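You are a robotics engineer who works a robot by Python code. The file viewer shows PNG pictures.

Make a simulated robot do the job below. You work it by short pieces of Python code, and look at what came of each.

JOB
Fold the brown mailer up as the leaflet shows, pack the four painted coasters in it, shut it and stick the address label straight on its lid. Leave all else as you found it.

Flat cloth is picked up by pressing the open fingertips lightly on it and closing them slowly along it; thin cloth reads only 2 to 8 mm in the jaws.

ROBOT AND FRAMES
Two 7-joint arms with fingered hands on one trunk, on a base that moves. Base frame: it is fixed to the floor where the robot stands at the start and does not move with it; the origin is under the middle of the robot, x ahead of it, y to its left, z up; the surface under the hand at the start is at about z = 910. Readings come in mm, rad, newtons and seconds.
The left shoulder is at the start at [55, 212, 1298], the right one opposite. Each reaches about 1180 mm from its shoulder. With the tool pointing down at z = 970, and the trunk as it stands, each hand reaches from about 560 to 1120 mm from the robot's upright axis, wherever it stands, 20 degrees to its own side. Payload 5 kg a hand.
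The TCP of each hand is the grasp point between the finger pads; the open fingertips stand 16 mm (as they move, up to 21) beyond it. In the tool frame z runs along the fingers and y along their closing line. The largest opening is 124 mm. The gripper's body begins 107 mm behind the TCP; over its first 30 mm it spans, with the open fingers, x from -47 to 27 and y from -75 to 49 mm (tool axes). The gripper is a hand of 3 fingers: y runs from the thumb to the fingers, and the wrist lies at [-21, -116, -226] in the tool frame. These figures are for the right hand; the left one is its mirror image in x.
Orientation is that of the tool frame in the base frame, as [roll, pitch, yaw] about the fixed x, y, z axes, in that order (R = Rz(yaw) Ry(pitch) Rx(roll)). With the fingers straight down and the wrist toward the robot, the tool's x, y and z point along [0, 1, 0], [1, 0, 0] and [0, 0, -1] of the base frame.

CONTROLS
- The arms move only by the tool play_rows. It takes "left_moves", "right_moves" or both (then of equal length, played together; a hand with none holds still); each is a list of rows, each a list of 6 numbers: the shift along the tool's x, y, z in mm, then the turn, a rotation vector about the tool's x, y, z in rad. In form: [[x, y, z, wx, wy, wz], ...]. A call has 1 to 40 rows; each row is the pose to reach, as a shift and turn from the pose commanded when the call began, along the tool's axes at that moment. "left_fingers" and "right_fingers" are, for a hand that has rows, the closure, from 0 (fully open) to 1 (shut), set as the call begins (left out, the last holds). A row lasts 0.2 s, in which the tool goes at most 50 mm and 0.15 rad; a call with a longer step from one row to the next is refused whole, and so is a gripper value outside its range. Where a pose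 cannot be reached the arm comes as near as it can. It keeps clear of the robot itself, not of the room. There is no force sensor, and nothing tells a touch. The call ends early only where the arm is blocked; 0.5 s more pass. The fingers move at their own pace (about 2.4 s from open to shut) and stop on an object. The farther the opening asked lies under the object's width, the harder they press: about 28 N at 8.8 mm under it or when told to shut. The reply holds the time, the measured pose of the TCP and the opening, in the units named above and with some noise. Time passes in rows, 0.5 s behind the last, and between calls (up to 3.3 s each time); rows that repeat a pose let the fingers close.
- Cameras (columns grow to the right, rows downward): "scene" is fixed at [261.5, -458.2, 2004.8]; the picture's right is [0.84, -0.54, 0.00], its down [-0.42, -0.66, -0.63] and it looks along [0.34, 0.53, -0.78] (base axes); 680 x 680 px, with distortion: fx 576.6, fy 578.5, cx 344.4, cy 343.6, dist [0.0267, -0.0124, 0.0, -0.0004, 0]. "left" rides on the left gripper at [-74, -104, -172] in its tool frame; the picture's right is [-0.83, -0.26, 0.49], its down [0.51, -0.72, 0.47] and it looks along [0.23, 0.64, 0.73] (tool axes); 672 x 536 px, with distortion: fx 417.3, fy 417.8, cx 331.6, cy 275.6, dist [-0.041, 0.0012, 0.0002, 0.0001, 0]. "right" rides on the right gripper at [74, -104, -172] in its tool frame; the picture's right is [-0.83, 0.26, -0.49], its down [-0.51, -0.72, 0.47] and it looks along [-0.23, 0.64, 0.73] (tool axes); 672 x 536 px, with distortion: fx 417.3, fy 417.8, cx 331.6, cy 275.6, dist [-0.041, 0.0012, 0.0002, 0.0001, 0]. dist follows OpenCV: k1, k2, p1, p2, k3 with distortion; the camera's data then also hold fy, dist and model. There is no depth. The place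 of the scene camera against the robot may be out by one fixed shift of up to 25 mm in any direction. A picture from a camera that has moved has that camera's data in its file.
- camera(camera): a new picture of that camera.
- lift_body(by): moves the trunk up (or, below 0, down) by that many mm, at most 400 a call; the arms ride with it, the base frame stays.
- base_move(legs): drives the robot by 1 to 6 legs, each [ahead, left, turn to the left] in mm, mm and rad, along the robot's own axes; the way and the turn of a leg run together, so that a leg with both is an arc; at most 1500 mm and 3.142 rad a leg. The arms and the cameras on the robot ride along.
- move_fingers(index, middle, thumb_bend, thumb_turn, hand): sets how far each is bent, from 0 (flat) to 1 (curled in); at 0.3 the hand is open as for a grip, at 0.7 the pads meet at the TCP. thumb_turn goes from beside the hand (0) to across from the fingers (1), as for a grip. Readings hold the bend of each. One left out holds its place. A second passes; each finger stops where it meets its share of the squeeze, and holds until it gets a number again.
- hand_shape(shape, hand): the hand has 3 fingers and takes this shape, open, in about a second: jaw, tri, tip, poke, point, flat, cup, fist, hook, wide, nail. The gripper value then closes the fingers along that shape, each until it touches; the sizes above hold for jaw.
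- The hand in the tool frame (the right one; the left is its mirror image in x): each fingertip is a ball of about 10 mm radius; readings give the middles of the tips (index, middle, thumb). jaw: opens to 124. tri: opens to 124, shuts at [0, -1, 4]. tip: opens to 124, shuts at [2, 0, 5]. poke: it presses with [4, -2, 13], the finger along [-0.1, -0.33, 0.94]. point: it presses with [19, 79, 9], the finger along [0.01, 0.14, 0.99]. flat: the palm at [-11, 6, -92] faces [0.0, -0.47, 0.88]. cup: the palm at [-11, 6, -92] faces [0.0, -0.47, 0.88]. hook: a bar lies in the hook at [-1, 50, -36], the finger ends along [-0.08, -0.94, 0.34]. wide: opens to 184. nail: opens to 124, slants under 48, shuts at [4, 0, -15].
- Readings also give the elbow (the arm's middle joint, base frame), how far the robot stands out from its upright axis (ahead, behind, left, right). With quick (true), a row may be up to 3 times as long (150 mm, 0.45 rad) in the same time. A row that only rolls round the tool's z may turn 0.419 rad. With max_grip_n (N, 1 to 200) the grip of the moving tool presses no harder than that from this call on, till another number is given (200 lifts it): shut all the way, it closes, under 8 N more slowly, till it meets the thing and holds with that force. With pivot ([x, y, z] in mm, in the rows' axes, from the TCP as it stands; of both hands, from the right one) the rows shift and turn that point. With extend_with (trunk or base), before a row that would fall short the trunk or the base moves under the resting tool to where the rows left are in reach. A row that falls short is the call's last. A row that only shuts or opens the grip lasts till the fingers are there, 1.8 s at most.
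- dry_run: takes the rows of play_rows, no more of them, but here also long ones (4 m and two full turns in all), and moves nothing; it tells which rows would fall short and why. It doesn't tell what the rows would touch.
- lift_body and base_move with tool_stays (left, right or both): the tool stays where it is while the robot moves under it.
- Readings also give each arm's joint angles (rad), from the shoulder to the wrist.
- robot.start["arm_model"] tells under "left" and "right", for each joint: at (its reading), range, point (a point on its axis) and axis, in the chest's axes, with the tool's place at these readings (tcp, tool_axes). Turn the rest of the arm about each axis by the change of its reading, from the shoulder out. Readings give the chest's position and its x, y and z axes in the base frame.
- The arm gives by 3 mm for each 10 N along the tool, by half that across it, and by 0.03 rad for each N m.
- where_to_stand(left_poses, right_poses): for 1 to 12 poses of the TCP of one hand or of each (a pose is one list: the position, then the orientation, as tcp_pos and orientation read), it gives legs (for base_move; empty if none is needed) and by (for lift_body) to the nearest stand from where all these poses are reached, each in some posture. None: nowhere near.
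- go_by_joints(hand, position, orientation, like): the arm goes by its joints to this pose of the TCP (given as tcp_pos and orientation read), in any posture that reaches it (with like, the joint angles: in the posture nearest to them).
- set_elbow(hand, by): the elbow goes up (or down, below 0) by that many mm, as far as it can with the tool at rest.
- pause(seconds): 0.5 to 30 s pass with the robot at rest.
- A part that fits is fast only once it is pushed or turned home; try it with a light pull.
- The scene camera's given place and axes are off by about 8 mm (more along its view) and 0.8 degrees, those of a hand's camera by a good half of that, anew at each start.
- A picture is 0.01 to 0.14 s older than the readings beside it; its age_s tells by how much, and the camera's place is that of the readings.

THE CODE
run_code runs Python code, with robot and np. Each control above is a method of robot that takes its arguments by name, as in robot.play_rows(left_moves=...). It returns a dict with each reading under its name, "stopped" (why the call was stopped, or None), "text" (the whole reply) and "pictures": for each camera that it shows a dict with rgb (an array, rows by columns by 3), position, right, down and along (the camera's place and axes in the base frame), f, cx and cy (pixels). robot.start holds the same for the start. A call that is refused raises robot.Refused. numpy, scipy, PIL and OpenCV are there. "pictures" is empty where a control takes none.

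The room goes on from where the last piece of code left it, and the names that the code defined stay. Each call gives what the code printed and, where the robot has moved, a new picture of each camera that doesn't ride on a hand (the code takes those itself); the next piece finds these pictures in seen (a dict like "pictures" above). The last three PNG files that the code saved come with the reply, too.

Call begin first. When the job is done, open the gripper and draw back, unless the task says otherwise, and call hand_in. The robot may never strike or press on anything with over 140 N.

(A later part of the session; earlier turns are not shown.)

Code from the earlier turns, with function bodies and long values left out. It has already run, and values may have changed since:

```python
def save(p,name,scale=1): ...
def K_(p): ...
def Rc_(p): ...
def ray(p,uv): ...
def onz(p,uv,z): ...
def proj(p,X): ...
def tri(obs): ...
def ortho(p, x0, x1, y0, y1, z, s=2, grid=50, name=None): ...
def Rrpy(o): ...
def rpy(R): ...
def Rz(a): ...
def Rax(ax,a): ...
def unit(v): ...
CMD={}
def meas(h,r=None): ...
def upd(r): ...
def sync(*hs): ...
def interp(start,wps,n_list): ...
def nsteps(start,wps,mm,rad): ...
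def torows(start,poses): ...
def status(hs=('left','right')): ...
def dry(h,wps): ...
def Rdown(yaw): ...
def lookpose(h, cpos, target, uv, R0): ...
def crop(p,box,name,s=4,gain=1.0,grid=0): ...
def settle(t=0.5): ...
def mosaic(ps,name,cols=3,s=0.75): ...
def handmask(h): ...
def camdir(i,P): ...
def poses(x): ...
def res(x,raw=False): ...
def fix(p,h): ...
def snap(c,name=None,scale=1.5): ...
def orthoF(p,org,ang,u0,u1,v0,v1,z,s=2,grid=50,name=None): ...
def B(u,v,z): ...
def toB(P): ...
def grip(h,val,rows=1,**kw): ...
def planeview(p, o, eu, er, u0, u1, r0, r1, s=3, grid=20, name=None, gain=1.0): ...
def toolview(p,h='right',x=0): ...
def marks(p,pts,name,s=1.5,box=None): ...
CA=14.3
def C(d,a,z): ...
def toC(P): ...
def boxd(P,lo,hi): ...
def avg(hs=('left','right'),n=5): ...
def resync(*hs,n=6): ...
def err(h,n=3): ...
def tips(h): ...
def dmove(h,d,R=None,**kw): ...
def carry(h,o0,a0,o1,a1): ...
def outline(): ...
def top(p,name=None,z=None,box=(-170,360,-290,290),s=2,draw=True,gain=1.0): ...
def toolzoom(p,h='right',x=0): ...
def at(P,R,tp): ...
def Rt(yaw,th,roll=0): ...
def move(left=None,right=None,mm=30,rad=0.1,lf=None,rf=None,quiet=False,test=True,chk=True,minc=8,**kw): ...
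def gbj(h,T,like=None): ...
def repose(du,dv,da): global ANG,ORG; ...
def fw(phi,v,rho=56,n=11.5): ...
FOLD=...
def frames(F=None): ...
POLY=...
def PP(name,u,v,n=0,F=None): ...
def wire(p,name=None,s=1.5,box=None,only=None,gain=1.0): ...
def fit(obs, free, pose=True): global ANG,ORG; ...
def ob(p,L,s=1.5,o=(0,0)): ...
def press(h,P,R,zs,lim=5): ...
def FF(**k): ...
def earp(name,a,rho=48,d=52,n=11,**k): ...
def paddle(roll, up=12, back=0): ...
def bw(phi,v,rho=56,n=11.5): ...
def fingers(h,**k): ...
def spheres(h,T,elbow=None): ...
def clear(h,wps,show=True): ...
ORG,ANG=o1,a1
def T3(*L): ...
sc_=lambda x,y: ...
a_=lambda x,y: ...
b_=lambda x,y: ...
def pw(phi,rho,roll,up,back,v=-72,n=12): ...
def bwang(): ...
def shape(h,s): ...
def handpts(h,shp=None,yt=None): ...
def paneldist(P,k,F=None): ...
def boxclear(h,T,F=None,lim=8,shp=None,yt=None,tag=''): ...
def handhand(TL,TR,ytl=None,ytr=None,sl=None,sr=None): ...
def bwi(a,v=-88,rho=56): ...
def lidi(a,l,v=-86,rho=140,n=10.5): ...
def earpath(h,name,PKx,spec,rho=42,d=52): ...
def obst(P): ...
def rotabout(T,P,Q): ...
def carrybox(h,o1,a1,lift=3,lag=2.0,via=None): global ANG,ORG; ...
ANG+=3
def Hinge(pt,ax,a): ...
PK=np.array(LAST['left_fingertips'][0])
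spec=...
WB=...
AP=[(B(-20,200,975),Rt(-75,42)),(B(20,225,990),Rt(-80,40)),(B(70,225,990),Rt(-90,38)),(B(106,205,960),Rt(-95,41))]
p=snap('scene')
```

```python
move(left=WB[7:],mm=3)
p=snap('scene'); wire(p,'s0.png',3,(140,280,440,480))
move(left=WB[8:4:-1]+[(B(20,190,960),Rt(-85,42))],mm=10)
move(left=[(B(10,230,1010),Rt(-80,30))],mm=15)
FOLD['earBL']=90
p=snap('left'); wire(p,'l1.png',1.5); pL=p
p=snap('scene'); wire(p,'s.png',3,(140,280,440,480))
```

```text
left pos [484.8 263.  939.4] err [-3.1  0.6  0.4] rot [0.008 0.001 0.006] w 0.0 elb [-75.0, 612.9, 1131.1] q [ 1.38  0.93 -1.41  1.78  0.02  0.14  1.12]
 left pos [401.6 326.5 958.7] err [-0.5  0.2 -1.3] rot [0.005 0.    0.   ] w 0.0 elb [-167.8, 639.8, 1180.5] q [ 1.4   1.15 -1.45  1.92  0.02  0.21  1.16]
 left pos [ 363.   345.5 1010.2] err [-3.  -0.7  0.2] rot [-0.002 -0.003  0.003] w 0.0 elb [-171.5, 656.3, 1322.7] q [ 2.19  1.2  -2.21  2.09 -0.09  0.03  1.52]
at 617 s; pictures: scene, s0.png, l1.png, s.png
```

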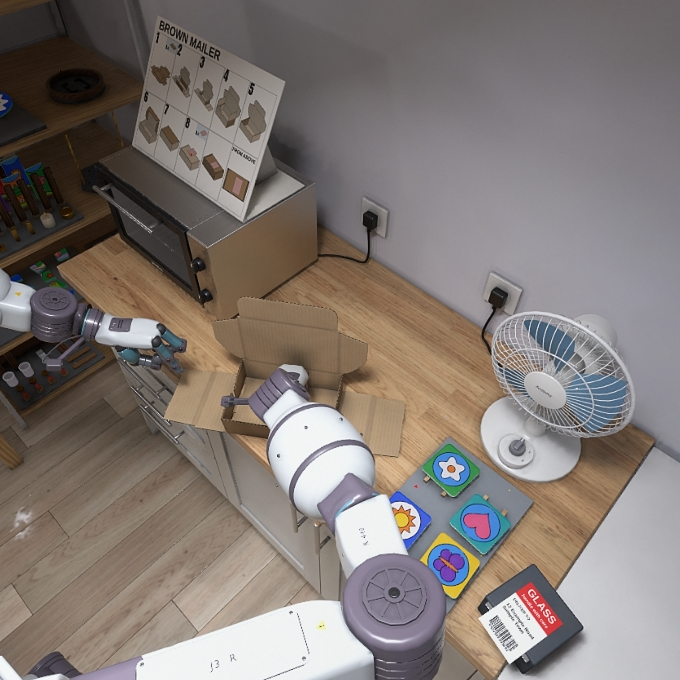

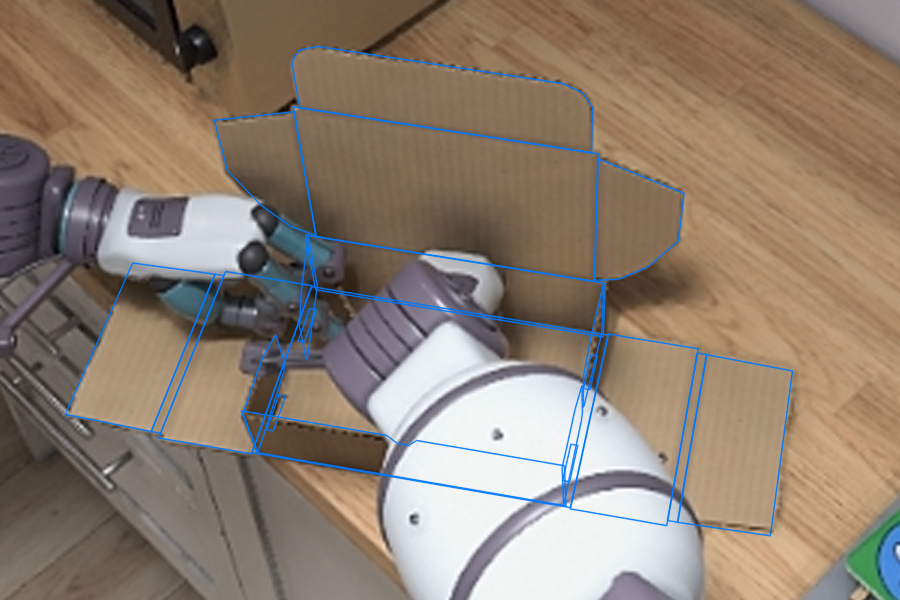

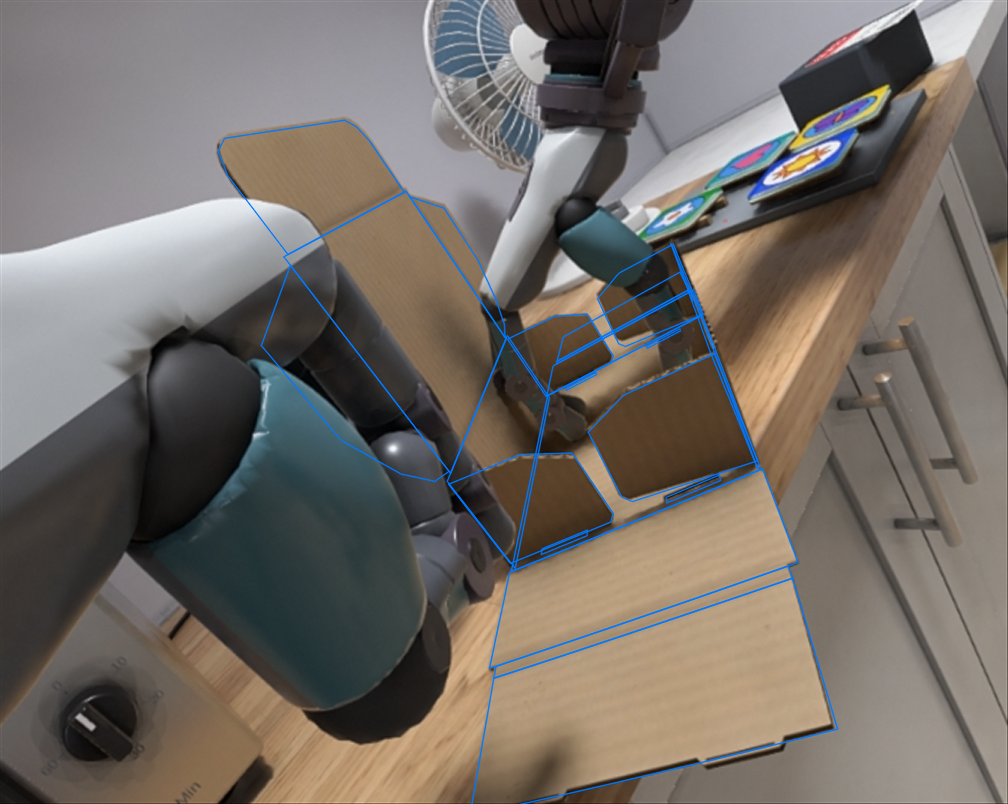

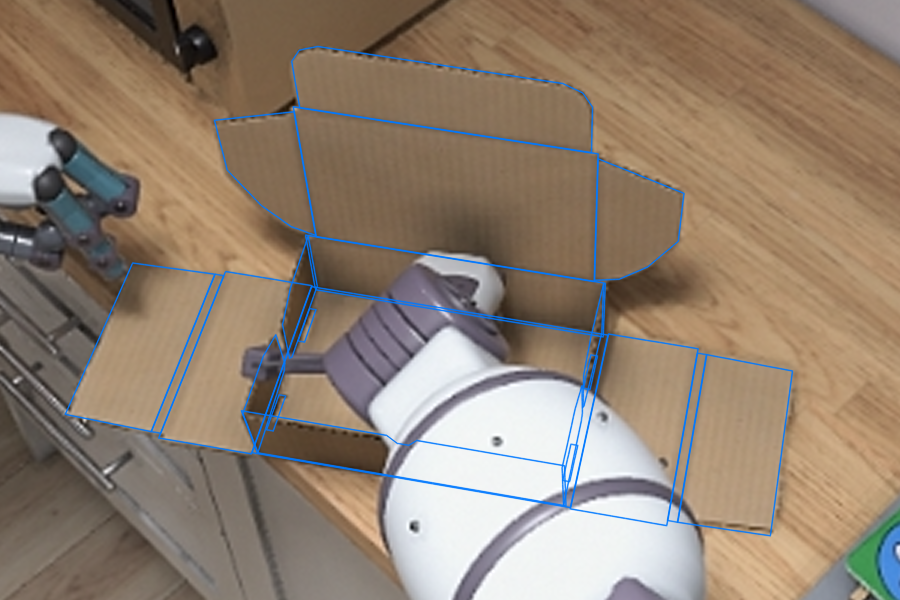

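```python
print({k:v for k,v in POLY.items() if k[-1]=='L'})
WS=[]
for a,th,rho,u in [(-10,98,122,-35),(0,98,122,-35),(15,92,120,-32),(30,85,116,-28),(45,78,110,-22),(60,70,100,-15),(75,62,90,-8),(85,58,82,-4),(92,55,78,0)]:
    F=FF(sideL=a); T=at(PP('sideL',u,115.5+rho,-13,F),Rt(-90,th),PK); WS.append(T)
    boxclear('left',T,FF(sideL=max(a,0)),lim=6,tag=(a,toB(T[0]).round(),handhand(T,CMD['right'])))
AP=[(B(-20,320,990),Rt(-85,55)),(B(-35,320,900),Rt(-90,90)),(B(-35,290,878),Rt(-90,98))]
for T in AP: boxclear('left',T)
clear('left',AP+WS); dry('left',AP+WS)
```

```text
{'dustL': [(144, 104), (150, 122), (170, 142), (205, 162), (258, 163), (280, 104)], 'earFL': [(-77.5, 112), (-77.5, 178), (-82, 182), (-125, 182), (-137, 158), (-140, 112)], 'earBL': [(77.5, 112), (77.5, 178), (82, 182), (125, 182), (137, 158), (140, 112)], 'sideL': [(-75, 115.5), (-75, 184), (75, 184), (75, 115.5)], 'brL': [(-71, 184), (-71, 191), (71, 191), (71, 184)], 'inL': [(-71, 191), (-69, 256), (69, 256), (71, 191)]}
(-10, array([-31., 238., 878.]), (228, 'tipI', 'tipT')) []
(0, array([-31., 242., 899.]), (229, 'tipI', 'tipT')) [('inL', 'dipI', -10), ('inL', 'tipI', 0)]
(15, array([-28., 239., 930.]), (215, 'dipI', 'cam')) [('inL', 'dipI', -11), ('inL', 'tipI', 1)]
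(30, array([-24., 226., 959.]), (189, 'dipI', 'cam')) [('inL', 'dipI', -9), ('inL', 'tipI', 1)]
(45, array([-18., 206., 981.]), (162, 'dipI', 'cam')) [('inL', 'dipI', -6), ('inL', 'tipI', 1)]
(60, array([-11., 180., 993.]), (138, 'dipI', 'cam')) [('inL', 'dipI', -4), ('inL', 'tipI', 1)]
(75, array([ -4., 154., 997.]), (118, 'pipI', 'cam')) [('inL', 'dipI', -1), ('inL', 'tipI', 1)]
(85, array([ -0., 138., 994.]), (108, 'pipI', 'cam')) [('brL', 'tipI', 3), ('inL', 'tipI', 1), ('inL', 'dipI', 1)]
(92, array([  4., 128., 992.]), (104, 'pipI', 'cam')) [('sideL', 'tipI', 5), ('brL', 'tipI', 1), ('inL', 'tipI', 1), ('inL', 'dipI', 3)]
 []
 []
 []
clear left {'oven': (140, 4), 'leaf': (266, 4), 'fan': (514, 13), 'counter': (48, 0), 'mat': (445, 5), 'wall': (540, 13), 'disp': (629, 13), 'other': 95} (95, 13, 6)
14 every row is in reach
left fingertips at the last pose, as now bent (base frame): [[433.0, 267.0, 990.0], [407.0, 315.0, 1021.0], [396.0, 296.0, 1017.0]]
at 617 s; pictures: scene
```

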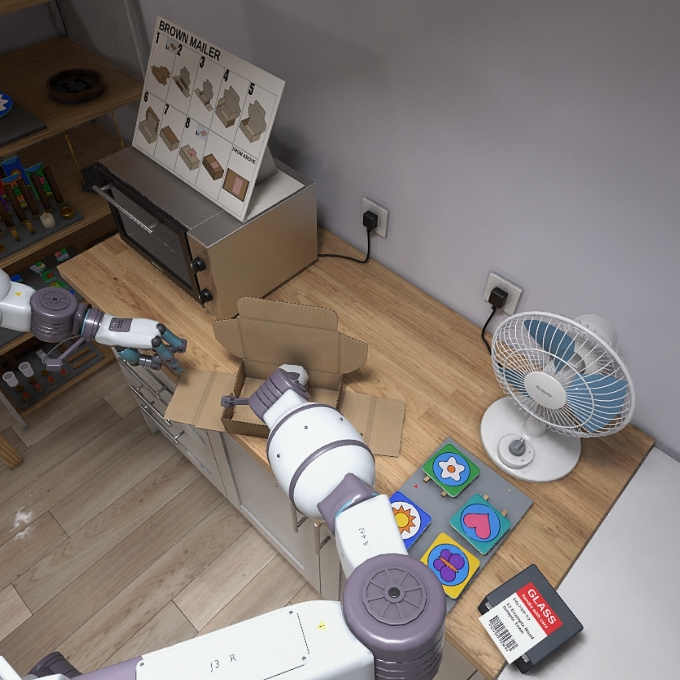

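```python
WS=[]
for a,th,rho,u in [(-14,98,122,-38),(0,96,122,-36),(15,90,120,-32),(30,82,114,-28),(45,75,104,-22),(60,70,90,-15),(75,64,74,-8),(85,60,64,-4),(91,58,60,0)]:
    F=FF(sideL=a); T=at(PP('sideL',u,115.5+rho,-13,F),Rt(-90,th),PK); WS.append(T)
AP=[(B(-20,320,990),Rt(-85,55)),(B(-35,320,900),Rt(-90,90)),(B(-35,290,870),Rt(-90,98))]
move(left=AP,mm=20)
move(left=[WS[0]],mm=8)
p=snap('left'); wire(p,'l0.png',1.5)
move(left=WS[1:5],mm=5)
FOLD['sideL']=47
p=snap('left'); wire(p,'l1.png',1.5)
p=snap('scene'); wire(p,'s.png',3,(140,280,440,480))
```

```text
left pos [287.4 354.7 872. ] err [-4.   0.7  2. ] rot [ 0.007  0.002 -0.002] w 0.0 elb [-164.6, 574.4, 1028.2] q [ 0.94  0.92 -1.4   1.4   0.68  1.55  0.34]
 left pos [330.1 316.5 870.9] err [-2.1 -0.8  1.5] rot [0.006 0.002 0.003] w 0.0 elb [-135.5, 556.4, 1008.9] q [ 0.96  0.84 -1.39  1.38  0.68  1.48  0.32]
 left pos [364.5 306.1 978.5] err [-3.2 -0.1  1.3] rot [ 0.006  0.003 -0.002] w 0.0 elb [-173.2, 628.4, 1123.9] q [ 1.17  1.09 -1.41  1.79  0.69  0.87  0.39]
at 629 s; pictures: scene, l0.png, l1.png, s.png
```

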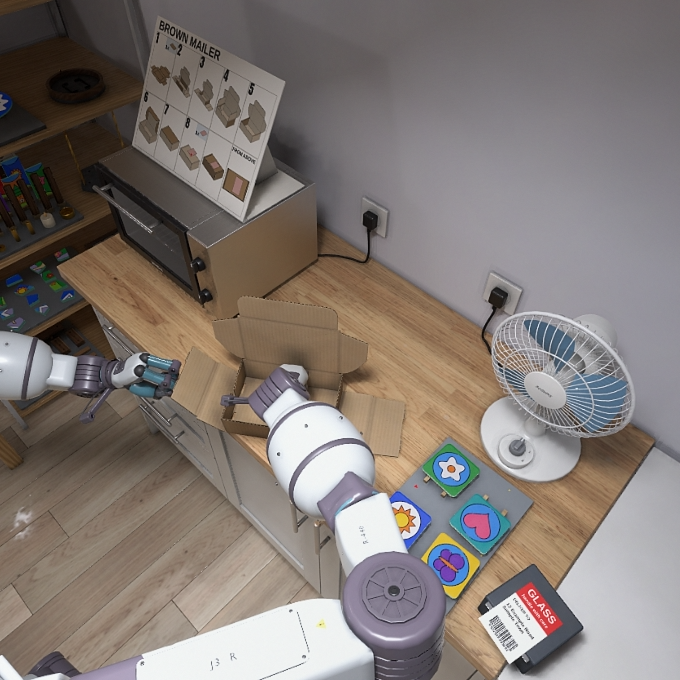

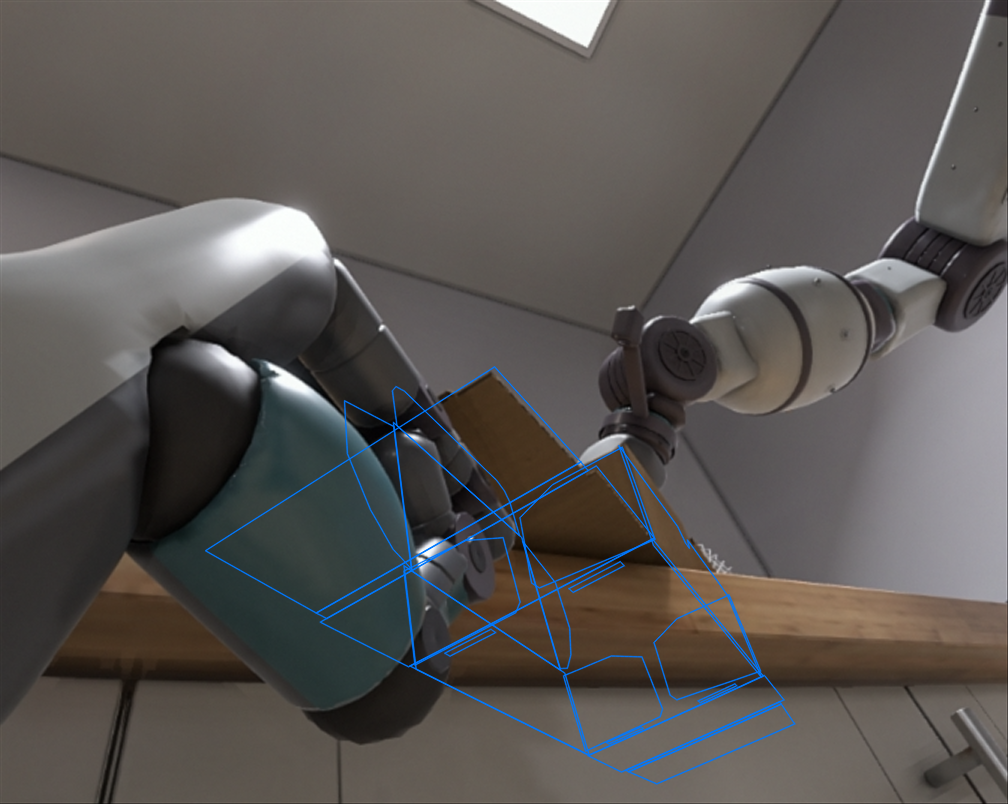

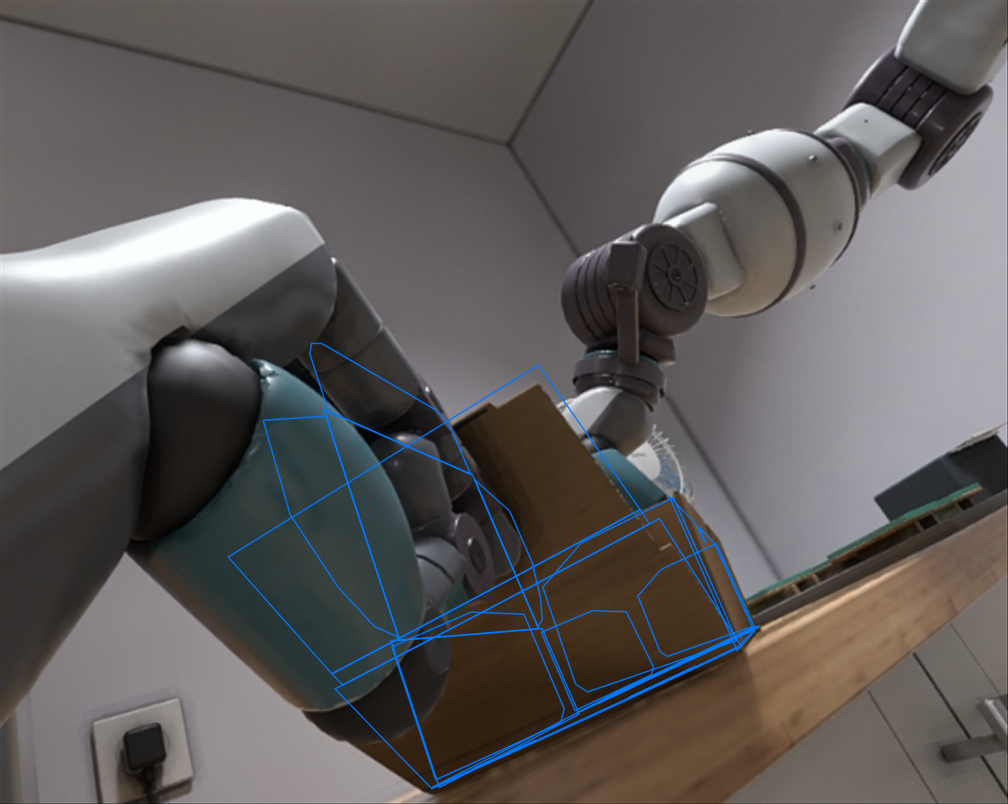

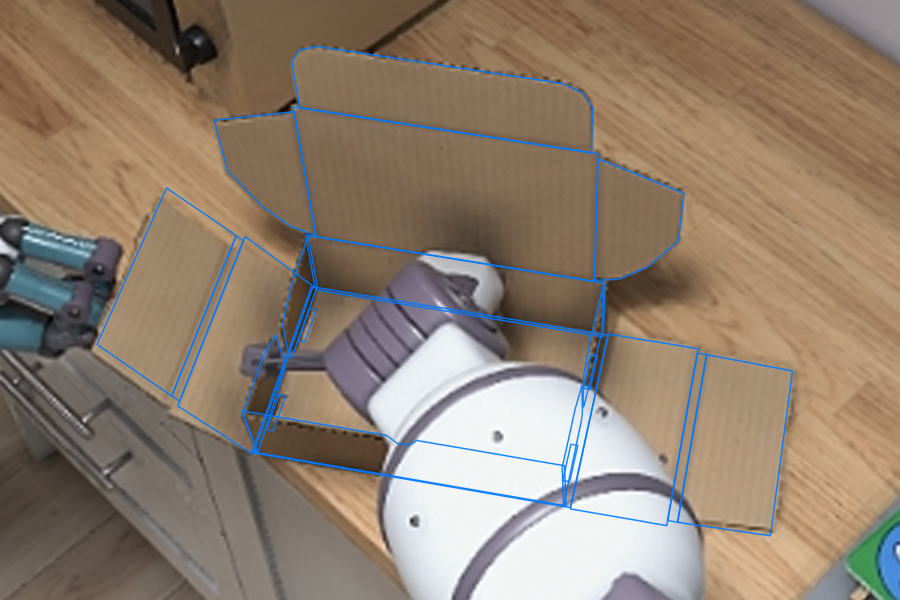

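```python
move(left=WS[5:8],mm=4)
FOLD['sideL']=85
p=snap('scene'); wire(p,'s0.png',3,(140,280,440,480))
move(left=WS[8:],mm=2)
FOLD['sideL']=90
p=snap('left'); wire(p,'l1.png',1.5)
p=snap('scene'); wire(p,'s.png',3,(140,280,440,480))
```

```text
left pos [421.3 273.9 982.2] err [-6.1 -1.5  6.5] rot [-0.012 -0.01  -0.007] w 0.0 elb [-128.5, 629.2, 1146.3] q [ 1.36  1.04 -1.48  1.82  0.63  0.54  0.52]
 left pos [428.4 271.7 986. ] err [-6.6 -2.1 12.7] rot [-0.015 -0.013 -0.004] w 0.0 elb [-119.1, 627.0, 1152.6] q [ 1.39  1.03 -1.5   1.82  0.61  0.5   0.54]
at 635 s; pictures: scene, s0.png, l1.png, s.png
```

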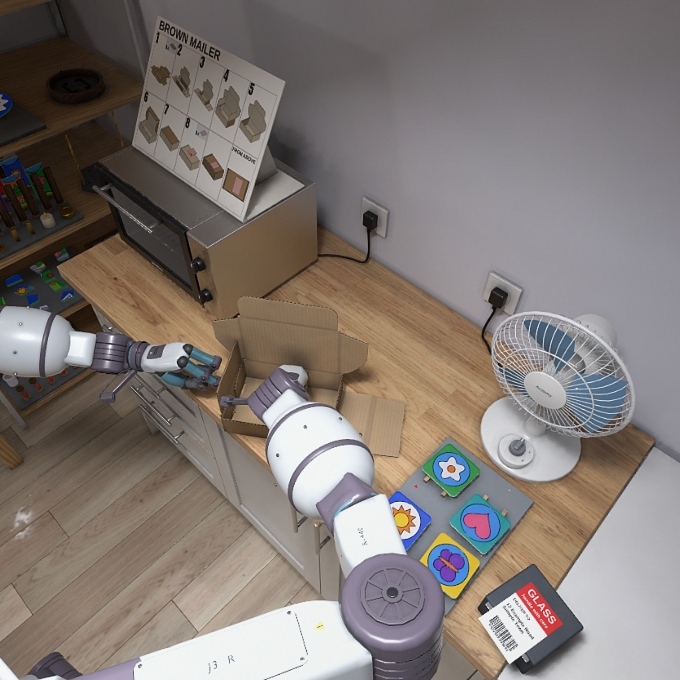

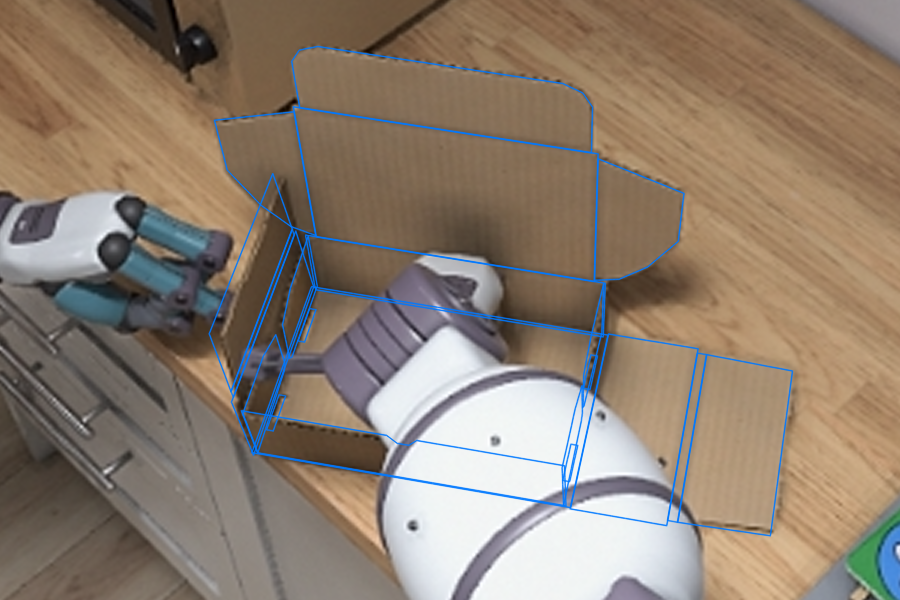

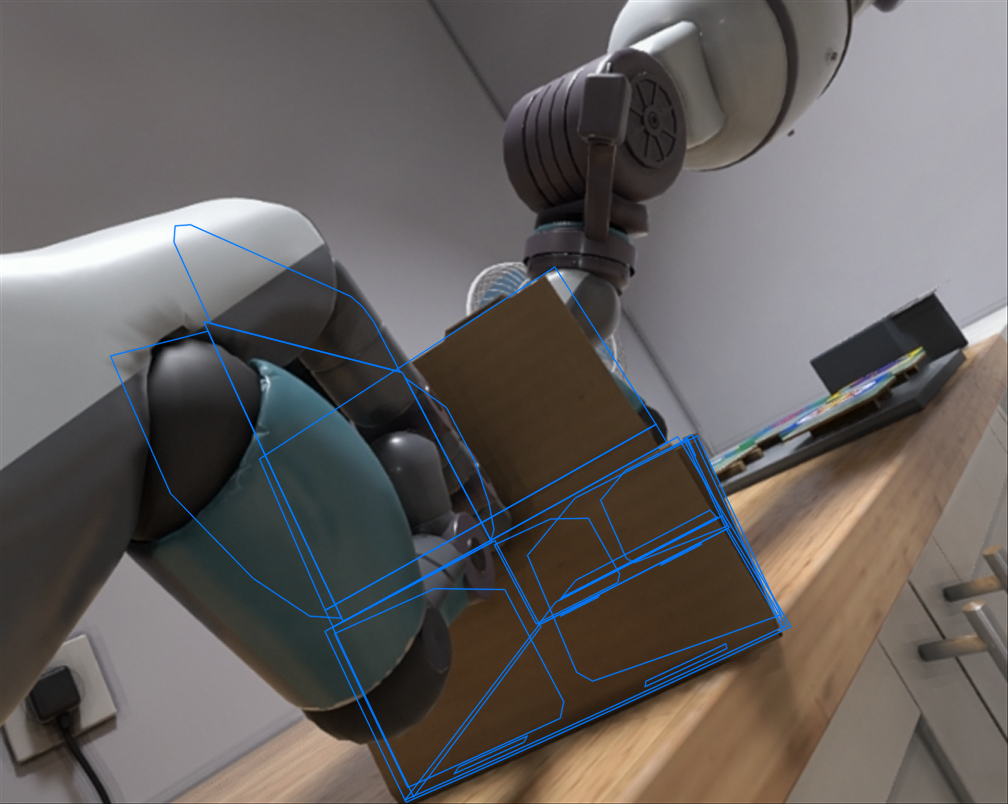

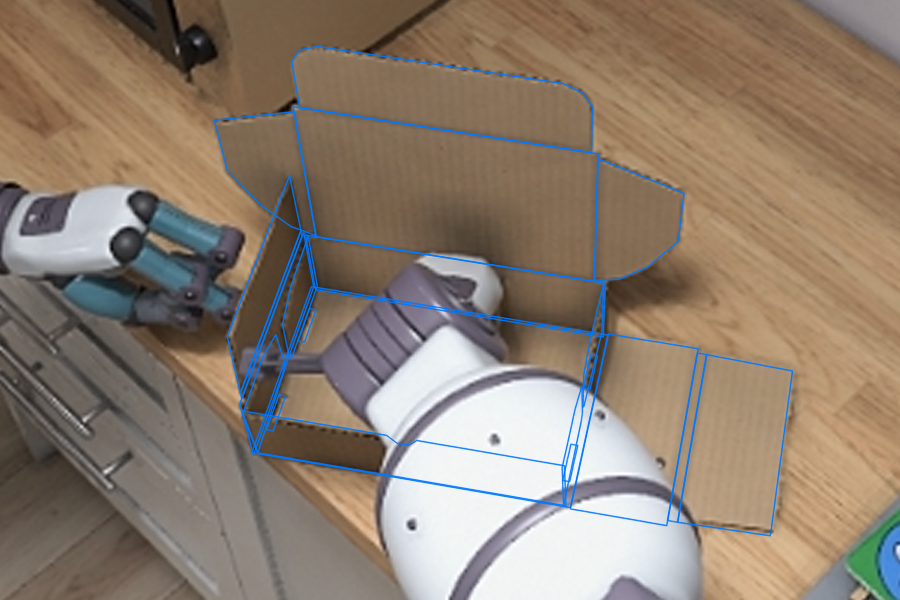

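```python
dmove('left',[0,0,13],mm=4)
p=snap('scene'); wire(p,'s0.png',3,(140,280,440,480))
settle(2)
move(left=[WS[6],WS[5],(B(-15,230,1000),Rt(-88,55)),(B(-30,290,1040),Rt(-75,30))],mm=8)
FOLD['sideL']=60
p=snap('left'); wire(p,'l1.png',1.5); pL=p
p=snap('scene'); wire(p,'s.png',3,(140,280,440,480)); pS=p
```

```text
left pos [429.7 271.6 993.5] err [-5.3 -2.2  7.2] rot [-0.006 -0.006 -0.004] w 0.0 elb [-120.4, 631.8, 1159.7] q [ 1.41  1.04 -1.5   1.84  0.61  0.48  0.56]
 left pos [ 292.2  357.3 1040.5] err [-2.6 -0.4  0.5] rot [0.003 0.002 0.002] w 0.0 elb [-255.8, 655.9, 1343.9] q [ 2.6   1.36 -2.58  2.28  0.51 -0.06  0.92]
at 644 s; pictures: scene, s0.png, l1.png, s.png
```

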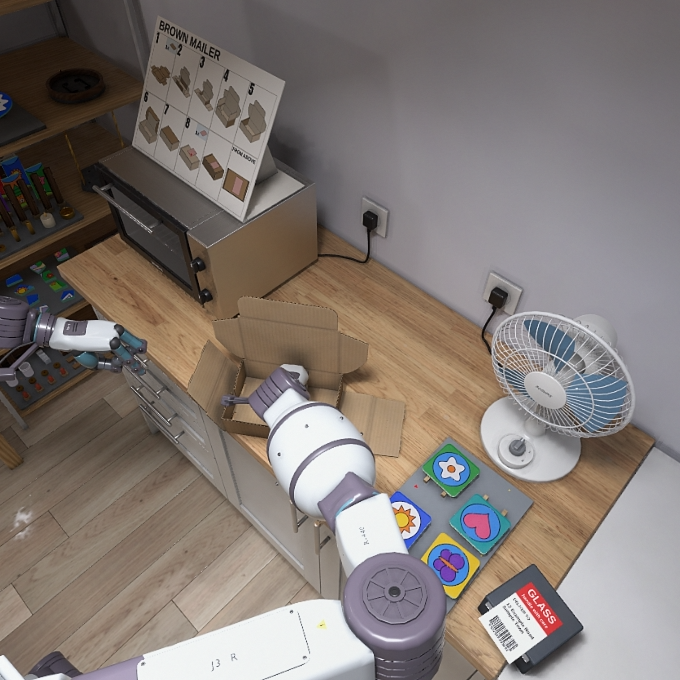

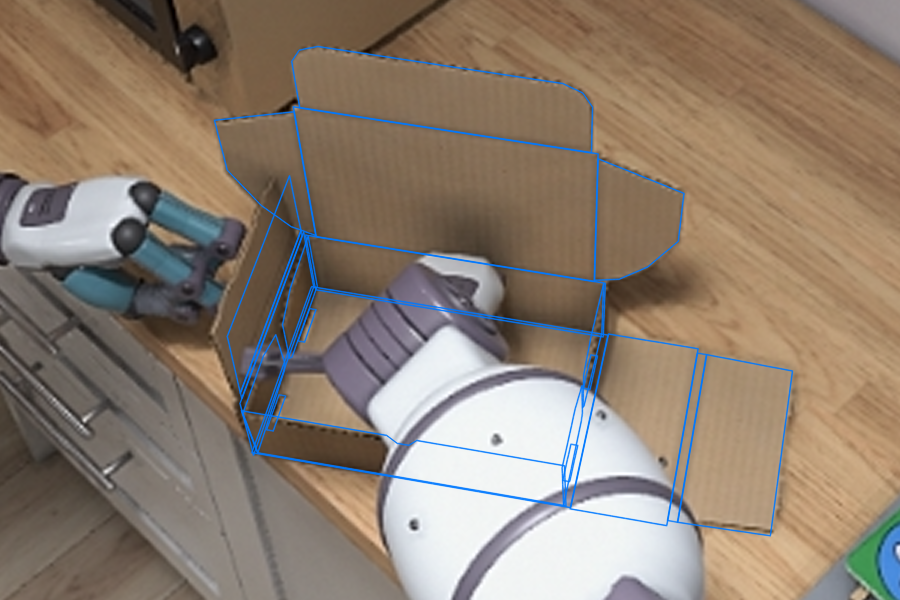

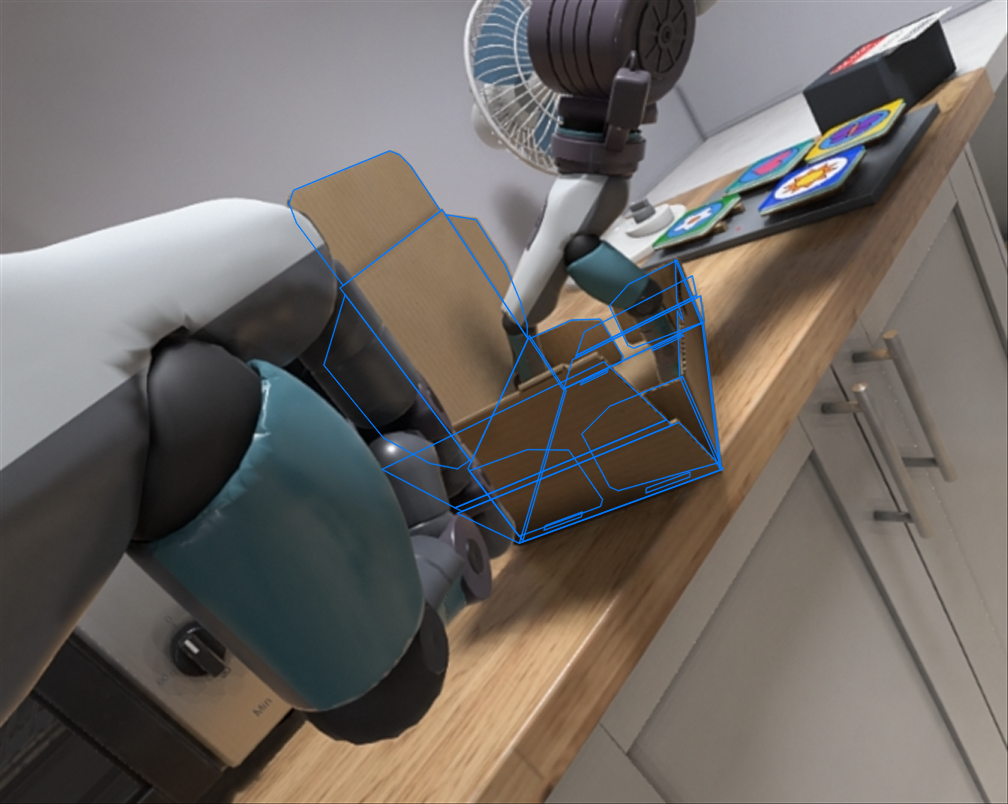

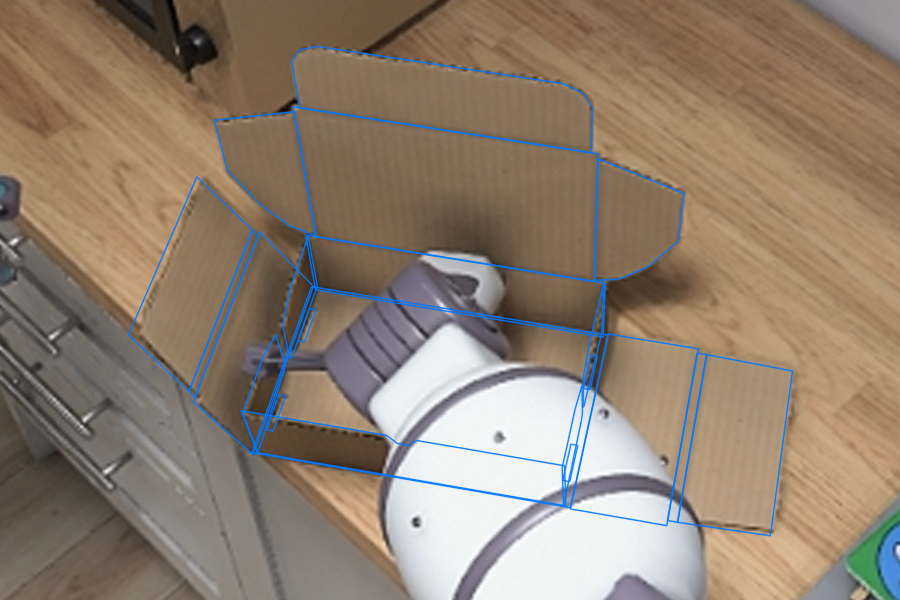

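```python
FOLD.update(sideL=60,brL=2,inL=2)
move(left=[(B(-60,350,1090),Rt(-65,25))],mm=25)
shape('left','jaw'); grip('left',0.5)
move(right=[(B(-6,-10,934),Rt(0,0)),(B(-15,-8,945),Rt(0,0)),(B(-20,-5,1015),Rt(0,0)),(B(-79,0,1015),Rt(0,0))],mm=10)
p=snap('right'); wire(p,'r.png',1.5); pR=p
p=snap('scene'); wire(p,'s.png',3,(140,280,440,480)); pS=p
```

```text
 left pos [ 227.1  374.8 1089.5] err [-3.3 -1.7 -0.5] rot [0.005 0.    0.   ] w 0.0 elb [-363.0, 630.0, 1268.6] q [ 2.72  1.65 -2.48  2.46  1.08 -0.48  0.39]
jaw [[-8.1, 69.5, 3.4], [15.9, 69.1, 4.9], [-0.9, -68.1, 3.6]] [0.31, 0.32, 0.34, 0.98] 114.9 None
grip 0.5 [[-7.9, 41.1, 4.4], [15.7, 40.7, 4.6], [-0.2, -40.6, 3.2]] [0.5, 0.5, 0.51, 1.0] 61.3 None
 right pos [ 473.8  123.1 1015.7] err [-0.2 -1.4  0.7] rot [ 0.003  0.    -0.002] w 62.1 elb [379.2, -408.2, 1328.2] q [ 2.06  0.83 -1.85  2.06  1.01 -0.94  0.98]
at 653 s; pictures: scene, r.png, s.png
```

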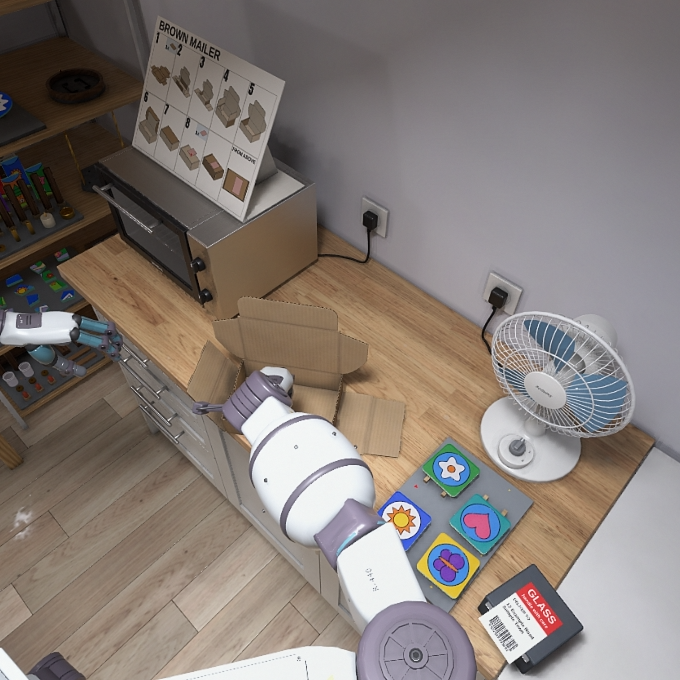

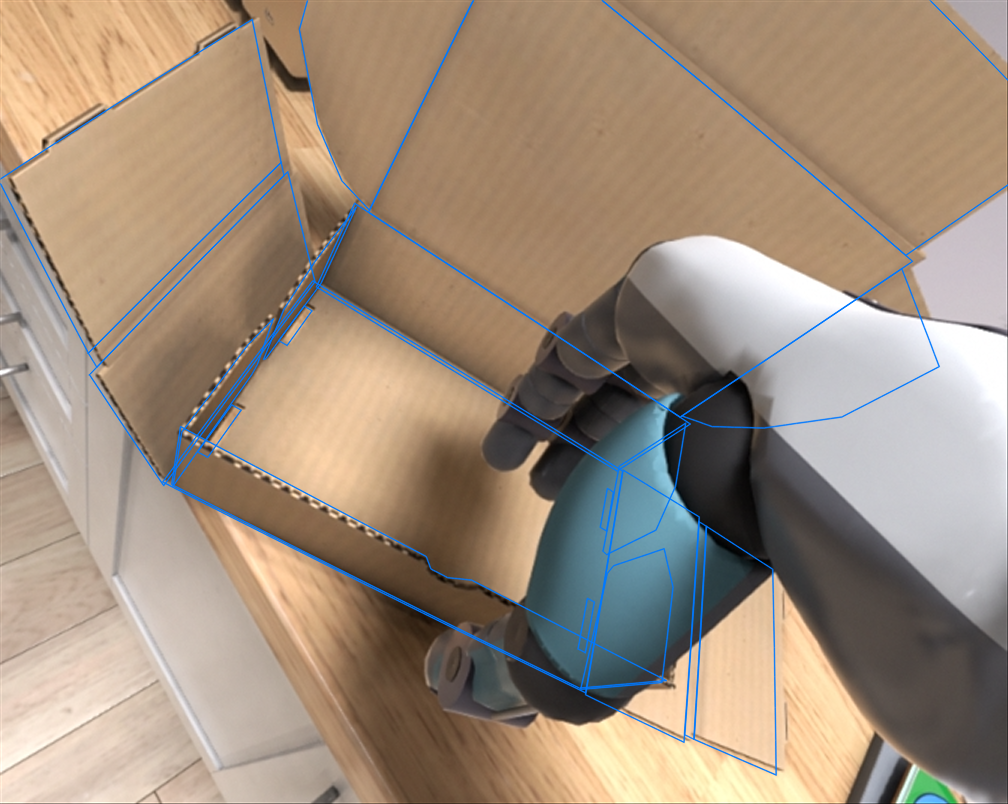

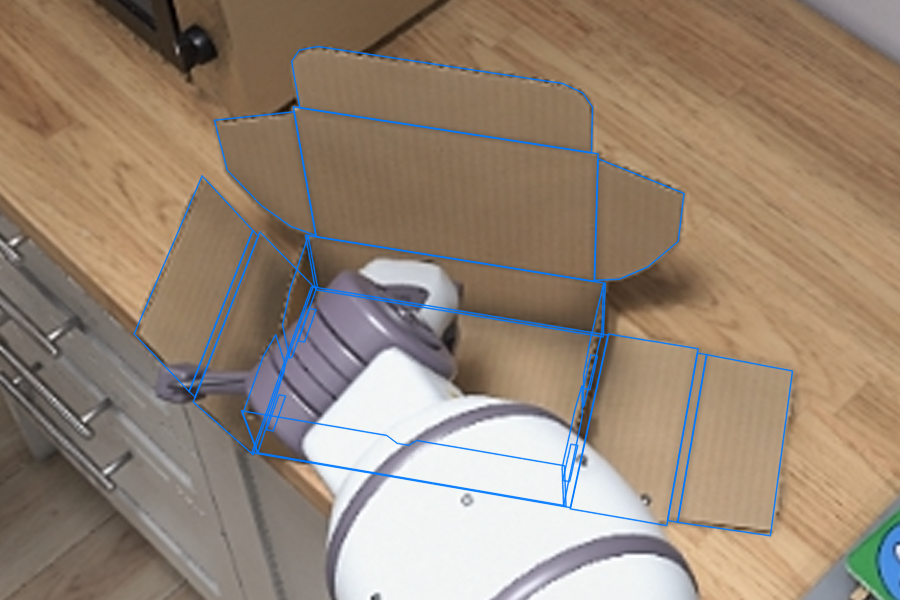

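```python
move(right=[(B(-80,0,962),Rt(0,0))],mm=10)
grip('right',1.0,rows=8,max_grip_n=20)
o1=C(556,60,0); a1=CA-32
print(o1,a1)
T1=carry('right',ORG,ANG,o1,a1); clear('right',[T1]); dry('right',[T1])
carrybox('right',o1,a1,lift=3,lag=2.0)
p=snap('scene'); wire(p,'s.png',3,(140,280,440,480)); pS=p
```

```text
right pos [472.7 123.5 962.2] err [-0.6 -0.2  0.2] rot [ 0.001  0.002 -0.002] w 62.1 elb [380.3, -403.2, 1299.9] q [ 1.99  0.82 -1.87  2.04  0.91 -0.9   1.02]
grip 1.0 [[8.9, 7.8, 3.9], [-16.8, 8.9, 3.4], [0.8, -10.1, 1.8]] [0.71, 0.7, 0.69, 1.0] 3.7 None
[523.953 195.472   0.   ] -17.7
clear right {'oven': (167, 1), 'leaf': (275, 1), 'fan': (356, 9), 'counter': (119, 6), 'mat': (223, 9), 'wall': (487, 5), 'disp': (274, 12), 'other': 79} (79, 1, 13)
3 every row is in reach
right fingertips at the last pose, as now bent (base frame): [[459.0, 225.0, 958.0], [452.0, 201.0, 958.0], [440.0, 223.0, 960.0]]
 right pos [448.6 221.4 965.6] err [-0.  -1.   0.6] rot [ 0.001  0.006 -0.002] w 2.8 elb [414.5, -186.7, 1260.9] q [ 1.86  0.36 -1.72  1.83  0.93 -1.79  2.16]
at 668 s; pictures: scene, s.png
```

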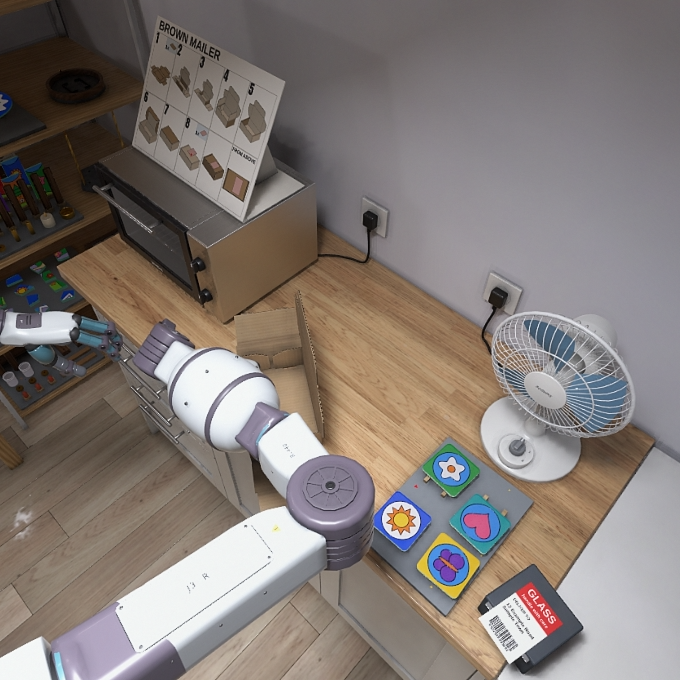

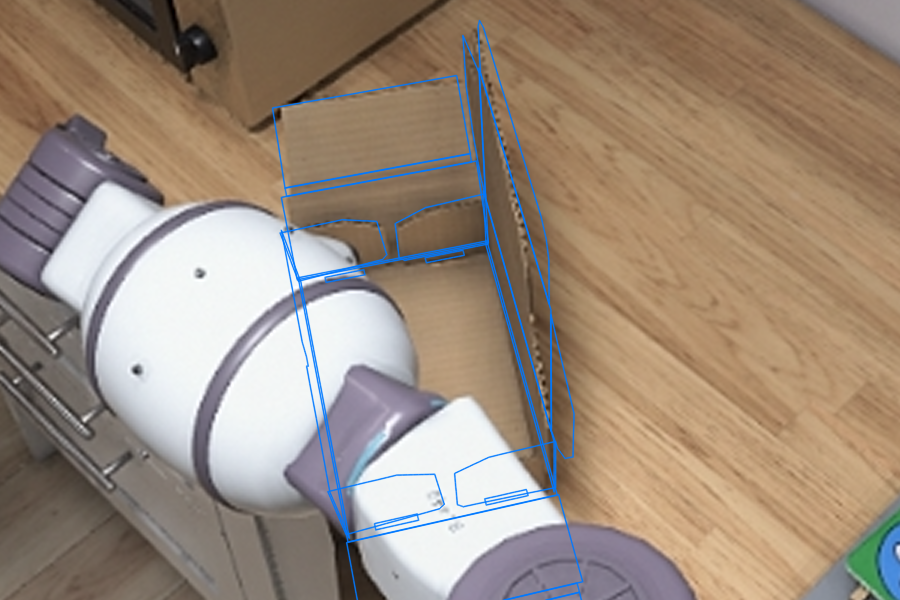

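```python
grip('right',0.5,rows=6)
move(right=[(B(-80,0,1030),Rt(2,0))],mm=15)
p=snap('right'); wire(p,'r0.png',1.5); pR0=p
move(right=[(B(-90,-120,1080),Rt(35,10)),(B(-30,-260,1060),Rt(75,25))],mm=25)
p=snap('right'); wire(p,'r.png',1.5); pR=p
p=snap('scene'); wire(p,'s.png',3,(160,270,420,560)); pS=p
```

```text
grip 0.5 [[7.7, 41.3, 4.9], [-16.6, 40.7, 5.6], [-0.1, -41.9, 3.9]] [0.5, 0.5, 0.52, 1.0] 60.8 None
 right pos [ 450.   219.1 1030.1] err [ 2.3 -0.7  0.1] rot [ 0.003  0.002 -0.003] w 60.8 elb [415.9, -204.1, 1299.8] q [ 1.96  0.39 -1.67  1.89  1.   -1.81  2.08]
 right pos [ 415.9  -44.6 1062.3] err [-0.4 -1.5  2.3] rot [0.001 0.003 0.001] w 61.2 elb [179.5, -635.7, 1296.1] q [ 2.01  1.47 -1.89  2.4   0.71 -0.43  0.78]
at 676 s; pictures: scene, r0.png, r.png, s.png
```

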